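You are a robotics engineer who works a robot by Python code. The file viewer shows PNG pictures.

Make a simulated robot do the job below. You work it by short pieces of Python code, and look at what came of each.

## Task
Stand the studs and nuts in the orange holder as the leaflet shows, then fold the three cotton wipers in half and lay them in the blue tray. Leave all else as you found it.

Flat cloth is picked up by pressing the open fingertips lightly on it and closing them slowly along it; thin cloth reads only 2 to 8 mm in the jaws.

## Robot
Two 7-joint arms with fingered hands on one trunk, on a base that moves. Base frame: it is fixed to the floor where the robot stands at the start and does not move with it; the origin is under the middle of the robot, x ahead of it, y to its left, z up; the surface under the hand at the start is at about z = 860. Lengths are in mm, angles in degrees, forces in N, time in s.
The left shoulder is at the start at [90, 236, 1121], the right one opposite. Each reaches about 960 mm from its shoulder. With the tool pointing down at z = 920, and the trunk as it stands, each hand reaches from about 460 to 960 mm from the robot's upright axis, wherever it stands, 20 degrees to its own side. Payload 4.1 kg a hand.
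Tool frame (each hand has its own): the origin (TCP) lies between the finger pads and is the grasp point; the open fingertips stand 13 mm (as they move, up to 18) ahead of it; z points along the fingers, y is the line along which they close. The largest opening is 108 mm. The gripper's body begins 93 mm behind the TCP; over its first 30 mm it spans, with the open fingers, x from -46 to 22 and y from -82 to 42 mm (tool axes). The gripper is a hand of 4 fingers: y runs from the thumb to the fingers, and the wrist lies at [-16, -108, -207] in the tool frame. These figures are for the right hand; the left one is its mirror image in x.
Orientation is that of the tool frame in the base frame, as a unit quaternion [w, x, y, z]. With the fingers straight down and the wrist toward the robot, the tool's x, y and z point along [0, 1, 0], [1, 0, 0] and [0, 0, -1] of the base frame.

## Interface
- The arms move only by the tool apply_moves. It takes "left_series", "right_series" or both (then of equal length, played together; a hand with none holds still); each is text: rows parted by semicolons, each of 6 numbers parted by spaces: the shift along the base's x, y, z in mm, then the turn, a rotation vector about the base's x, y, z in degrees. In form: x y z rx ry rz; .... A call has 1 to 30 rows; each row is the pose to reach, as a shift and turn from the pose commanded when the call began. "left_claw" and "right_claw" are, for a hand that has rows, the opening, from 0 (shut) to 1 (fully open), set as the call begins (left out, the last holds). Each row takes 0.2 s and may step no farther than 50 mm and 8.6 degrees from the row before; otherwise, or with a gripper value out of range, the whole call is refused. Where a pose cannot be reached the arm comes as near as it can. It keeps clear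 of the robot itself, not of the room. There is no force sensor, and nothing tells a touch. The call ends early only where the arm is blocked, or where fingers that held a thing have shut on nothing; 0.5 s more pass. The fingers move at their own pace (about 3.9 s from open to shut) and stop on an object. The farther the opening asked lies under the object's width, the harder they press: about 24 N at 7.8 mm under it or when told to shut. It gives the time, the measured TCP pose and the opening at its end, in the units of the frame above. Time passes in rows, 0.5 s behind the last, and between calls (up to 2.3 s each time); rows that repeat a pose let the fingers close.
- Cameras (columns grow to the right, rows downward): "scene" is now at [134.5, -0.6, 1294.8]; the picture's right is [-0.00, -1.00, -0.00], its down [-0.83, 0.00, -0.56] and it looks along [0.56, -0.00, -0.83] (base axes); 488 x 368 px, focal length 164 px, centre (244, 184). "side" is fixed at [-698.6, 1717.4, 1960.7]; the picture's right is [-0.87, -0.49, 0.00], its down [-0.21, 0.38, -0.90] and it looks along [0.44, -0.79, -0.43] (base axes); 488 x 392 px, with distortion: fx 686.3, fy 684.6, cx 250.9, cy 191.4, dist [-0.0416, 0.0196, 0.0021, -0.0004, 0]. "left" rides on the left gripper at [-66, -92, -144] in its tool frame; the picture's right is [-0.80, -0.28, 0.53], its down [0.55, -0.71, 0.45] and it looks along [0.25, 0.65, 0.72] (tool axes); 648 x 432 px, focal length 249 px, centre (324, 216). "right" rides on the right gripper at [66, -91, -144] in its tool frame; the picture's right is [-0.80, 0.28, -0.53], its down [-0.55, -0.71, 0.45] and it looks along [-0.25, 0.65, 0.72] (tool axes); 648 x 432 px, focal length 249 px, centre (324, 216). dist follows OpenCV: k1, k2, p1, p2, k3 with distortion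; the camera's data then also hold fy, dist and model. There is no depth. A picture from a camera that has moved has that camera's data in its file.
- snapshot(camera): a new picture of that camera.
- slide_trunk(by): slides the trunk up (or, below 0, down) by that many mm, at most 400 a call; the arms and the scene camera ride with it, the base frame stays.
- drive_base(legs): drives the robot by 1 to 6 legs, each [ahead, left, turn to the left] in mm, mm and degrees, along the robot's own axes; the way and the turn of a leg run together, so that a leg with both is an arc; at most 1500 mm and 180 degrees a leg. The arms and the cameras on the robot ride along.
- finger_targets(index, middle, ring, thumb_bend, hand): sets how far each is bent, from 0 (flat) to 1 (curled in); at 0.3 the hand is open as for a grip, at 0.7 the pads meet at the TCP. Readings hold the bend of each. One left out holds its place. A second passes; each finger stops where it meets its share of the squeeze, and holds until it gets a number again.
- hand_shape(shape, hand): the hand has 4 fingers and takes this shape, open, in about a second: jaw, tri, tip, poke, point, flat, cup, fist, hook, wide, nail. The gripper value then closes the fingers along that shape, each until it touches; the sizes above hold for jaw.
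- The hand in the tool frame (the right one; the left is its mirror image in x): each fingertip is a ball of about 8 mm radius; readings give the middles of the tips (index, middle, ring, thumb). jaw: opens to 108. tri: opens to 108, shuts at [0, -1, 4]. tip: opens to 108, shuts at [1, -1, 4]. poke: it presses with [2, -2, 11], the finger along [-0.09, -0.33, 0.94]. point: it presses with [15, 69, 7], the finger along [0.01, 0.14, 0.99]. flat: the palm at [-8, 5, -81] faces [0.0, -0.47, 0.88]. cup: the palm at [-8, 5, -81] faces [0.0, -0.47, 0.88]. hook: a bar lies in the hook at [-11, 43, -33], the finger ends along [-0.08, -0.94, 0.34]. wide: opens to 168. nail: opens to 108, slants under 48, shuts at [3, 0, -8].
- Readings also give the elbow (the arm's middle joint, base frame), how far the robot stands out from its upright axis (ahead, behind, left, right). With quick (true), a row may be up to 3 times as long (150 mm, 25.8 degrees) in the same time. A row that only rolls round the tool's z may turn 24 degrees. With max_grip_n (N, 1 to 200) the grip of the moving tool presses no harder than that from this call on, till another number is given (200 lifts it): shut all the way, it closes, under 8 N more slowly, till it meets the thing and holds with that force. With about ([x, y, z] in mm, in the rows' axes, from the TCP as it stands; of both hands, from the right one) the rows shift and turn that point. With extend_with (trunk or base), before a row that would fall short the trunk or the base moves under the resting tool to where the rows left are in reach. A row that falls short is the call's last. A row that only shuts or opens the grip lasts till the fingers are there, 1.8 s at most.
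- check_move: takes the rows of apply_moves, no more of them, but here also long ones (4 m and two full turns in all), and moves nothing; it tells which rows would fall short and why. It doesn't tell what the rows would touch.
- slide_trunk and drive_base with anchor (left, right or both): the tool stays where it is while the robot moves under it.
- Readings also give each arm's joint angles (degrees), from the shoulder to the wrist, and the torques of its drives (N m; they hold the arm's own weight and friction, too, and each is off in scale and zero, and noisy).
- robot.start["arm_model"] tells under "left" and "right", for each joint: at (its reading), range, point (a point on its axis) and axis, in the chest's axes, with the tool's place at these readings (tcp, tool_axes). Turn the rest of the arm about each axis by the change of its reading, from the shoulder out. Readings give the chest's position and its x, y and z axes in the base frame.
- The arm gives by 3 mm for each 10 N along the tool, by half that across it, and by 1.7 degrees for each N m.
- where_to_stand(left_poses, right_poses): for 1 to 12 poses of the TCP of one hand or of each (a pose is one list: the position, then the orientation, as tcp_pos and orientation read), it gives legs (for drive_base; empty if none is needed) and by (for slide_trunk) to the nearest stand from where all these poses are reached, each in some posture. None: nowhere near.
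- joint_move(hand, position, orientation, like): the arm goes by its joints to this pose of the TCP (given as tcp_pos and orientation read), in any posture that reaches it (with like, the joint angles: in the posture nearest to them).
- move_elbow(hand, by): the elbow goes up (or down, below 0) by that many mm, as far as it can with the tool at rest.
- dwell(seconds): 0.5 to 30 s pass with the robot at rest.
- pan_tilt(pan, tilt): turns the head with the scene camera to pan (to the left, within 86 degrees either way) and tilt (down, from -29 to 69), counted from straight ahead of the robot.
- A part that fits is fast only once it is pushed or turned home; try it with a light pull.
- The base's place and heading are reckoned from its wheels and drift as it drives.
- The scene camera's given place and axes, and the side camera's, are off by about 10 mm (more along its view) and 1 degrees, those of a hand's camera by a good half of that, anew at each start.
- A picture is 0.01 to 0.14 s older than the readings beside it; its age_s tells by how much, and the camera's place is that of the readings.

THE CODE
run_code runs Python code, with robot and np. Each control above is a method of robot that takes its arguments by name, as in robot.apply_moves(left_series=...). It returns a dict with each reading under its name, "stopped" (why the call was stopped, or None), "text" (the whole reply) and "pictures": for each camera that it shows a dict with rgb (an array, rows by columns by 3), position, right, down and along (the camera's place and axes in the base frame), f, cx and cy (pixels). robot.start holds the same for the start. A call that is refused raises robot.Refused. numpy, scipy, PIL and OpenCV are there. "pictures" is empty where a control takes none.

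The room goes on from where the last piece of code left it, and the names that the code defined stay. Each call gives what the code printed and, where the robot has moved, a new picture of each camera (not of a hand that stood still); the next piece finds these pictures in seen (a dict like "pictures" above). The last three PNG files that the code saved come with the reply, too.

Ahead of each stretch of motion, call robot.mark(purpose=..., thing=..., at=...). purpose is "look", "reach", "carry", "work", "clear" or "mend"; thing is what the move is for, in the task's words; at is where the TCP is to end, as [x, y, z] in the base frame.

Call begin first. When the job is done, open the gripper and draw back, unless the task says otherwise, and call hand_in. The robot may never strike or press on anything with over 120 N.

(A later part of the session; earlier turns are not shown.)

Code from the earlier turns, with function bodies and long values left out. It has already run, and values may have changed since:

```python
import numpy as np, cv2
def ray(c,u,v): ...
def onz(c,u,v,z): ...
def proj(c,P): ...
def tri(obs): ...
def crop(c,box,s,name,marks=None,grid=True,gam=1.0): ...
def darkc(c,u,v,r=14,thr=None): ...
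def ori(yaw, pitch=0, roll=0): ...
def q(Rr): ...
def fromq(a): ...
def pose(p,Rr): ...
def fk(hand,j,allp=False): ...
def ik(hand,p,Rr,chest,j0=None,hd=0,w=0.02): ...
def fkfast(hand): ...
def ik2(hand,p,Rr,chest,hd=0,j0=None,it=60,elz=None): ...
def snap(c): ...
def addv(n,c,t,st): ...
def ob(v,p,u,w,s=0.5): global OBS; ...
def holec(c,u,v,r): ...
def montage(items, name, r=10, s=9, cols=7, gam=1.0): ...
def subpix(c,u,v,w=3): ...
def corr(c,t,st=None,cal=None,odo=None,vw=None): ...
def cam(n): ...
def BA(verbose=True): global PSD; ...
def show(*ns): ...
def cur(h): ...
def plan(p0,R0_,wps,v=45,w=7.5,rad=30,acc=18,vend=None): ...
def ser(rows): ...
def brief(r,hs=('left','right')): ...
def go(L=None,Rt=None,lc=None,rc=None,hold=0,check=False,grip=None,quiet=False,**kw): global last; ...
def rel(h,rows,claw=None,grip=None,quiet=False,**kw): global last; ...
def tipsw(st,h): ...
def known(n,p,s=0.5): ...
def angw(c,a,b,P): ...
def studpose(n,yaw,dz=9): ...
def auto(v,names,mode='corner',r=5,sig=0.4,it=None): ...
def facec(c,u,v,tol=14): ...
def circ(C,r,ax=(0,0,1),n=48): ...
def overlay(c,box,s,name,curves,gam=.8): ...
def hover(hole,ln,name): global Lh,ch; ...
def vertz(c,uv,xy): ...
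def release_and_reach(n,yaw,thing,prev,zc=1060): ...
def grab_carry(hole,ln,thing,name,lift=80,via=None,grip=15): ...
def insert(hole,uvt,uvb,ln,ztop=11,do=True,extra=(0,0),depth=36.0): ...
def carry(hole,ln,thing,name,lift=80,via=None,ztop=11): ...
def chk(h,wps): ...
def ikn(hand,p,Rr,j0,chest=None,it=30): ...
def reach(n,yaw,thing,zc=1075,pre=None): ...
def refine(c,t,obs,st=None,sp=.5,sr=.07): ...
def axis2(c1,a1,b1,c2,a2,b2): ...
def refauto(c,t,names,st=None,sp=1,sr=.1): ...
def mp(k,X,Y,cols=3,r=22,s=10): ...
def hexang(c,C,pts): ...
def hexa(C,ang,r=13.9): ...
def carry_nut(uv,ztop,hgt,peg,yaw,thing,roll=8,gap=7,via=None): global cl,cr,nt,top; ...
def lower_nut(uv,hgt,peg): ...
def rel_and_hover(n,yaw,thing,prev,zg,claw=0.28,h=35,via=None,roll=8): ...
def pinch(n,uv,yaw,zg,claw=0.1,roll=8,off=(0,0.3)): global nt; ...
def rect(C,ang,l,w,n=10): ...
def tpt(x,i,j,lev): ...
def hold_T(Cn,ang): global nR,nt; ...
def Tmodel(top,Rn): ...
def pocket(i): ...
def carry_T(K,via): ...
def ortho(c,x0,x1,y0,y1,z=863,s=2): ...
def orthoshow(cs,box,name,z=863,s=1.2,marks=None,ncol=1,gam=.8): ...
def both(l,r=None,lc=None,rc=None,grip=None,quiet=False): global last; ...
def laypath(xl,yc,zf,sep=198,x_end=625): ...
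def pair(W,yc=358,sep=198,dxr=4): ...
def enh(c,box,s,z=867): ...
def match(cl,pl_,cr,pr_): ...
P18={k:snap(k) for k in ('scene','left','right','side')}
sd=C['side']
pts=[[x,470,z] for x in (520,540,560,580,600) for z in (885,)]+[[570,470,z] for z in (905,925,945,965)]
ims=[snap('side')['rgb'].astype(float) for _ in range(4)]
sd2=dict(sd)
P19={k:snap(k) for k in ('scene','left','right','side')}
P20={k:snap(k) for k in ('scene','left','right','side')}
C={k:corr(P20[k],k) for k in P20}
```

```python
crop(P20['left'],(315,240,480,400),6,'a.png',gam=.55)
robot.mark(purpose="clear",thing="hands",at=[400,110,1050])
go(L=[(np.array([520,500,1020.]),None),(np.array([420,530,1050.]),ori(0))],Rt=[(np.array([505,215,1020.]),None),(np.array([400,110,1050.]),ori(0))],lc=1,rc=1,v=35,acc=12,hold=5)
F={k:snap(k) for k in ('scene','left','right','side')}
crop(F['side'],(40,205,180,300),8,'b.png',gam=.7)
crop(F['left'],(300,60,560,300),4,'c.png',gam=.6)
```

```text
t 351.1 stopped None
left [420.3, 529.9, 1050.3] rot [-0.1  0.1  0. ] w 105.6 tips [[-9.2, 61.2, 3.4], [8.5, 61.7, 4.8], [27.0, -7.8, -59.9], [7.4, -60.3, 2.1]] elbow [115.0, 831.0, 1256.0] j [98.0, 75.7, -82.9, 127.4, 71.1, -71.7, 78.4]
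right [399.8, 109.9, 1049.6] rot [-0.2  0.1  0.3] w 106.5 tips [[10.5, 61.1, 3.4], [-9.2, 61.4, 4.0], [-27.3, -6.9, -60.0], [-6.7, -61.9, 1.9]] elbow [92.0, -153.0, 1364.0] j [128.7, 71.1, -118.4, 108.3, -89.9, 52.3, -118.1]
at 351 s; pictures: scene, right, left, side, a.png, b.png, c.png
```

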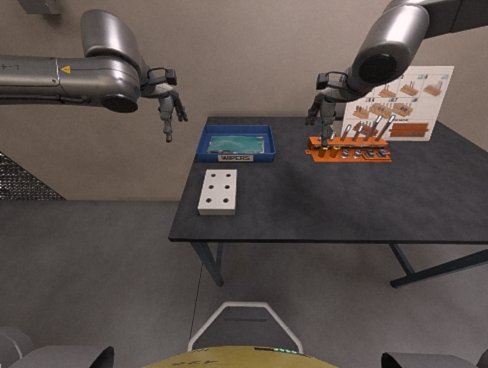

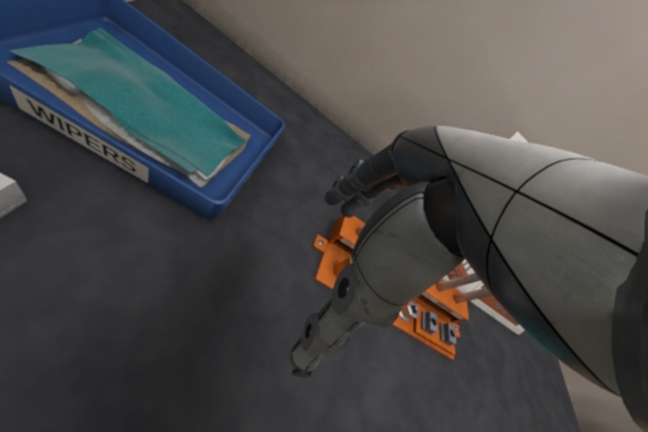

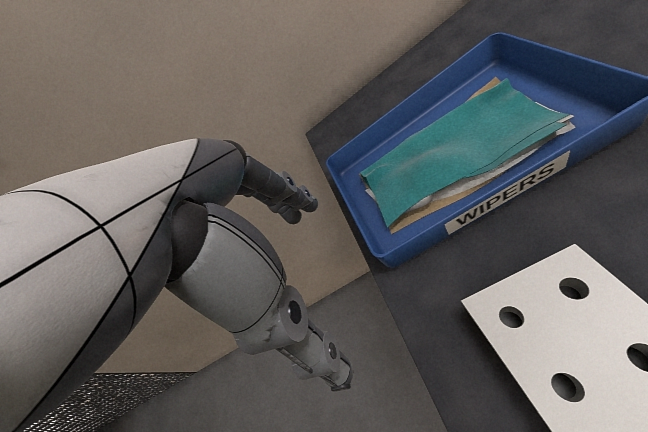

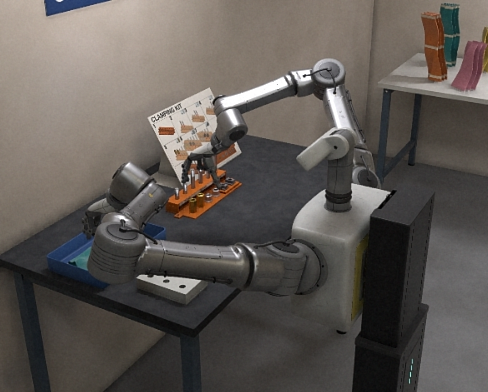

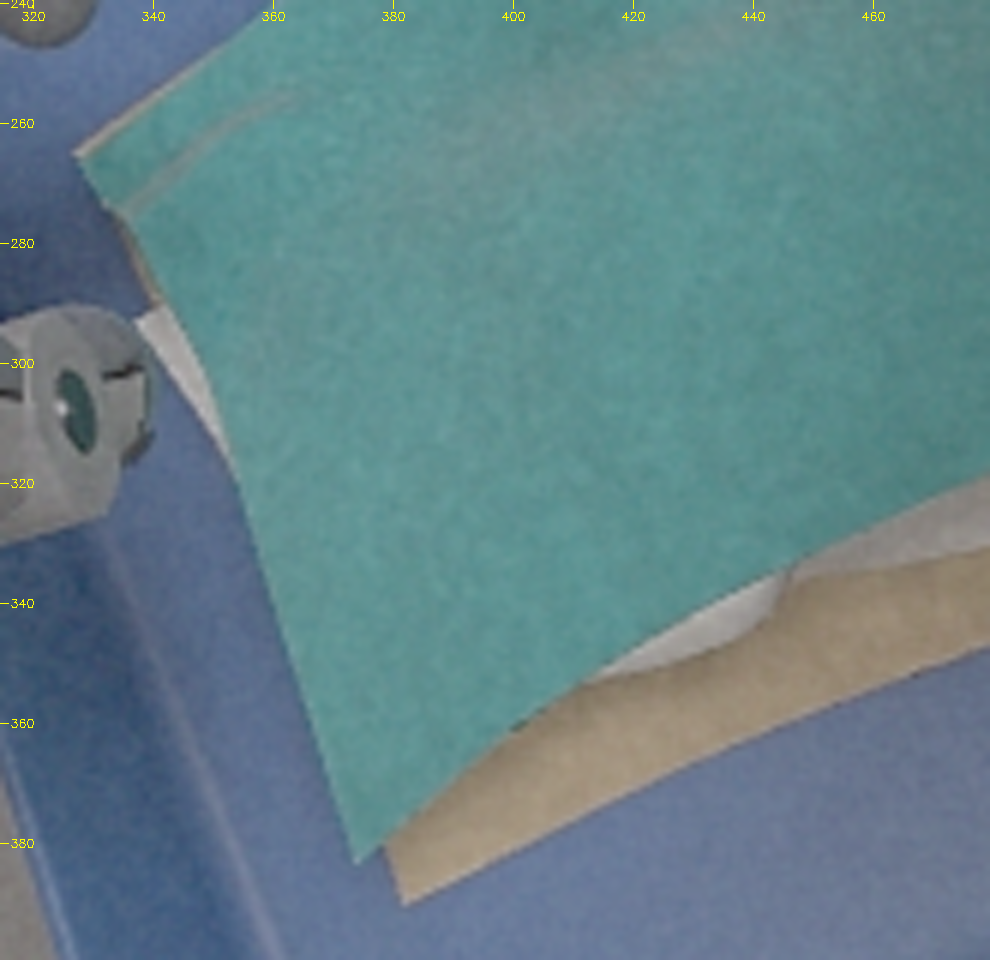

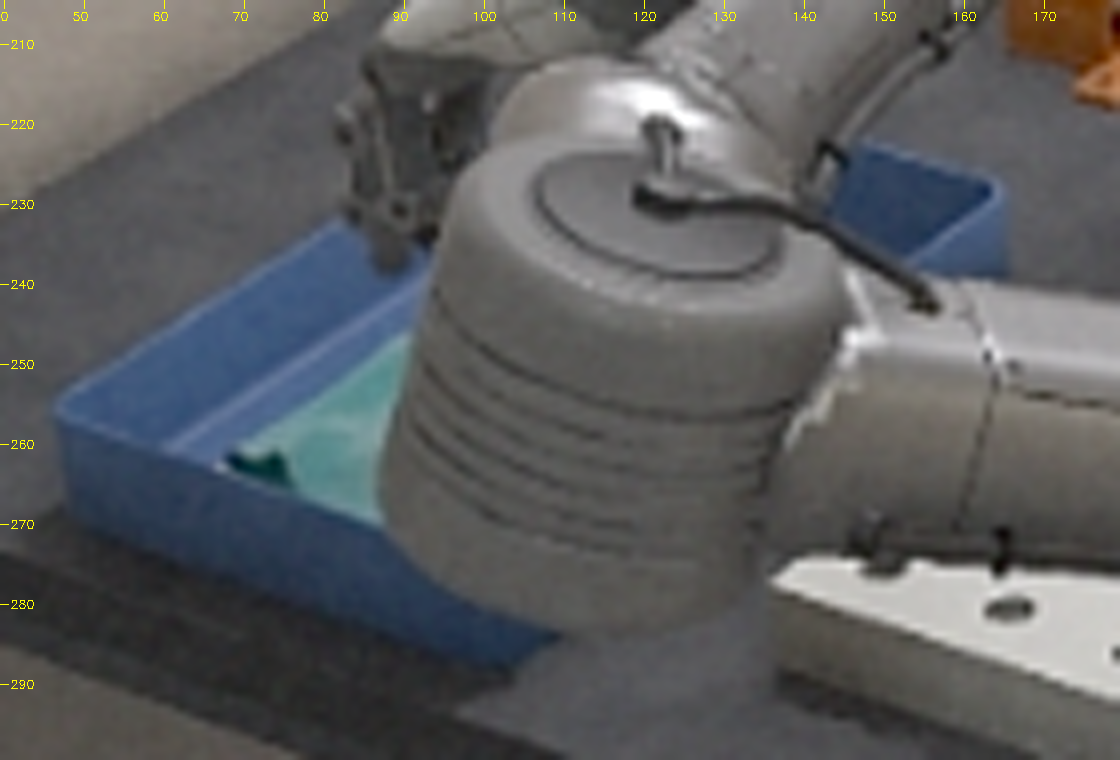

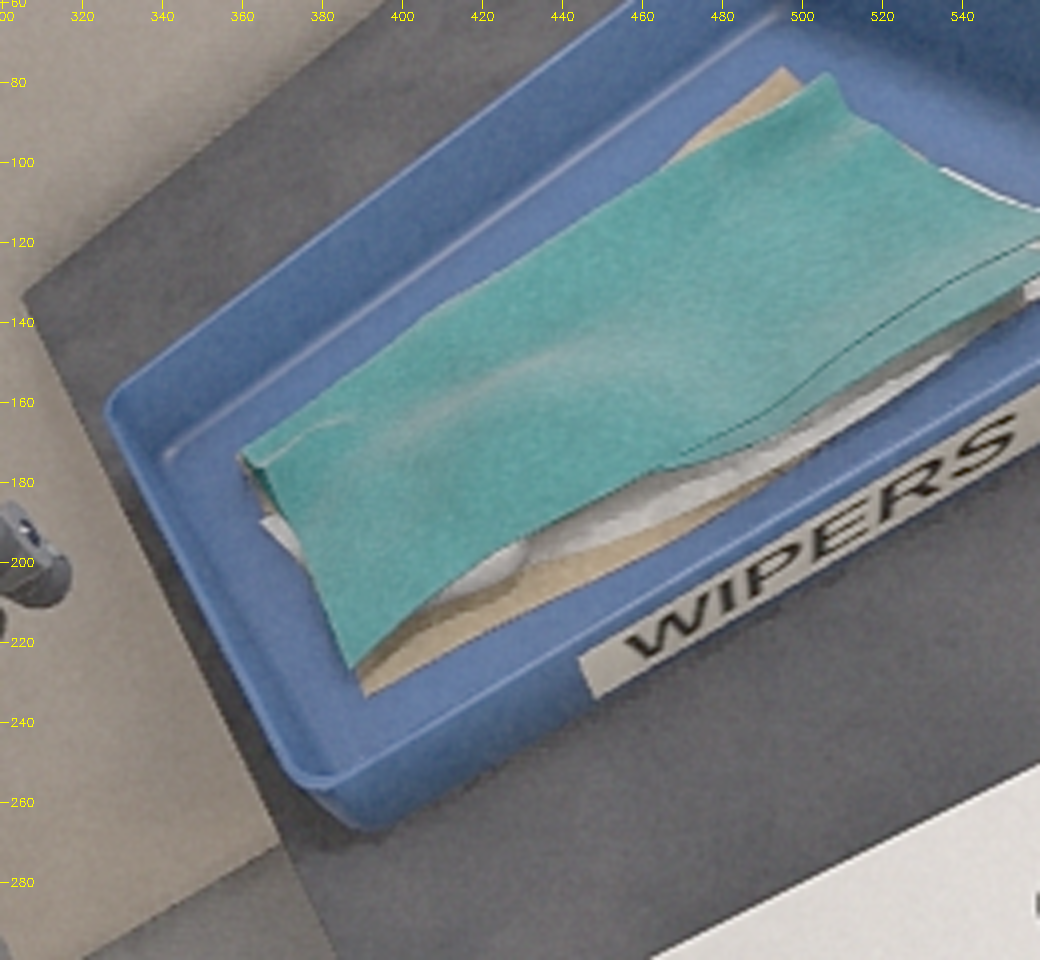

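```python
def avg(cn,n=6):
    ps=[snap(cn) for _ in range(n)];p=dict(ps[0]);p['rgb']=np.mean([q_['rgb'].astype(float) for q_ in ps],0).round().astype(np.uint8);return p
A={k:avg(k) for k in ('scene','left','right')}
crop(A['left'],(355,160,480,245),9,'a.png',gam=.5)
crop(A['right'],(0,25,150,150),7,'b.png',gam=.5)
crop(A['scene'],(200,128,275,162),15,'c.png',gam=.55)
cl=corr(P20['left'],'left');print(onz(cl,401,361,880),onz(cl,374,383,882))
```

```text
[528.   458.89 880.  ] [524.06 487.32 882.  ]
at 351 s; pictures: a.png, b.png, c.png
```

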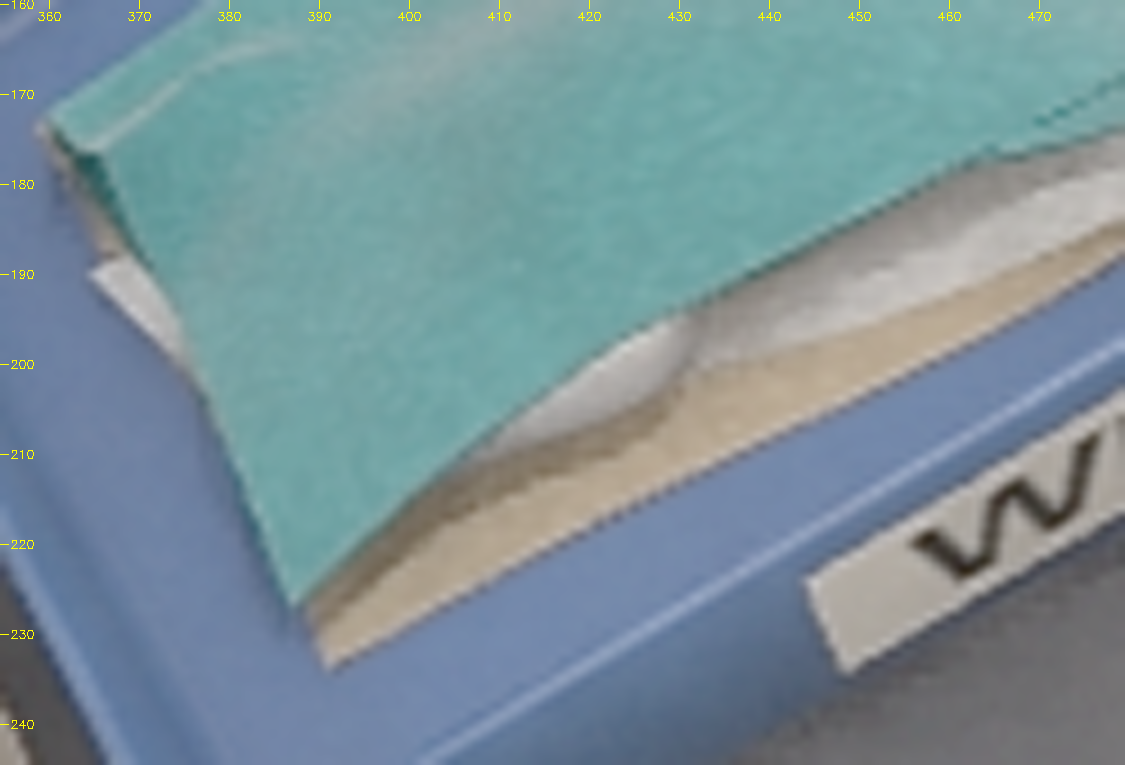

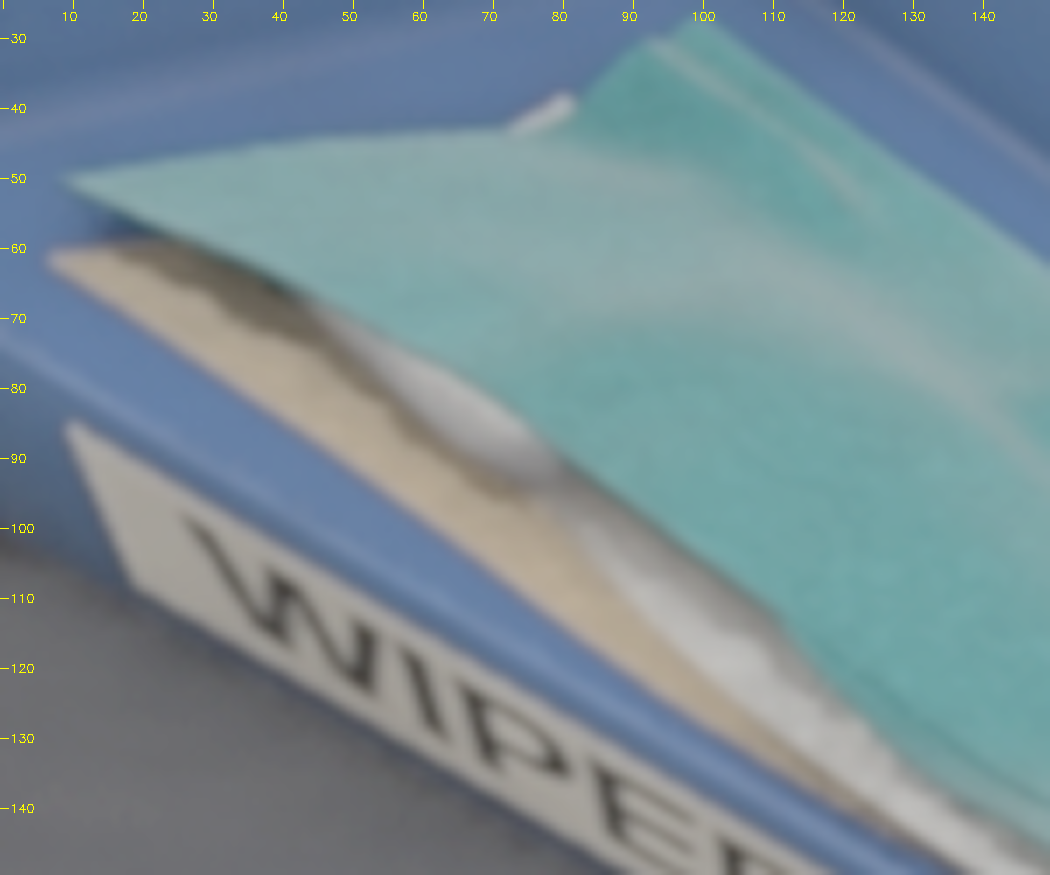

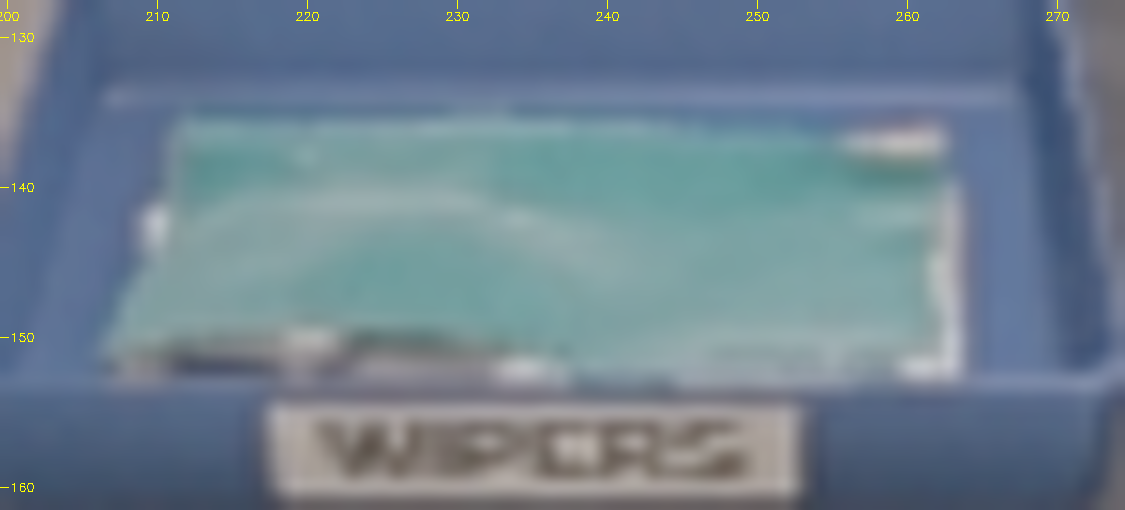

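Request:
hand_in()

```text
Handed in.
```

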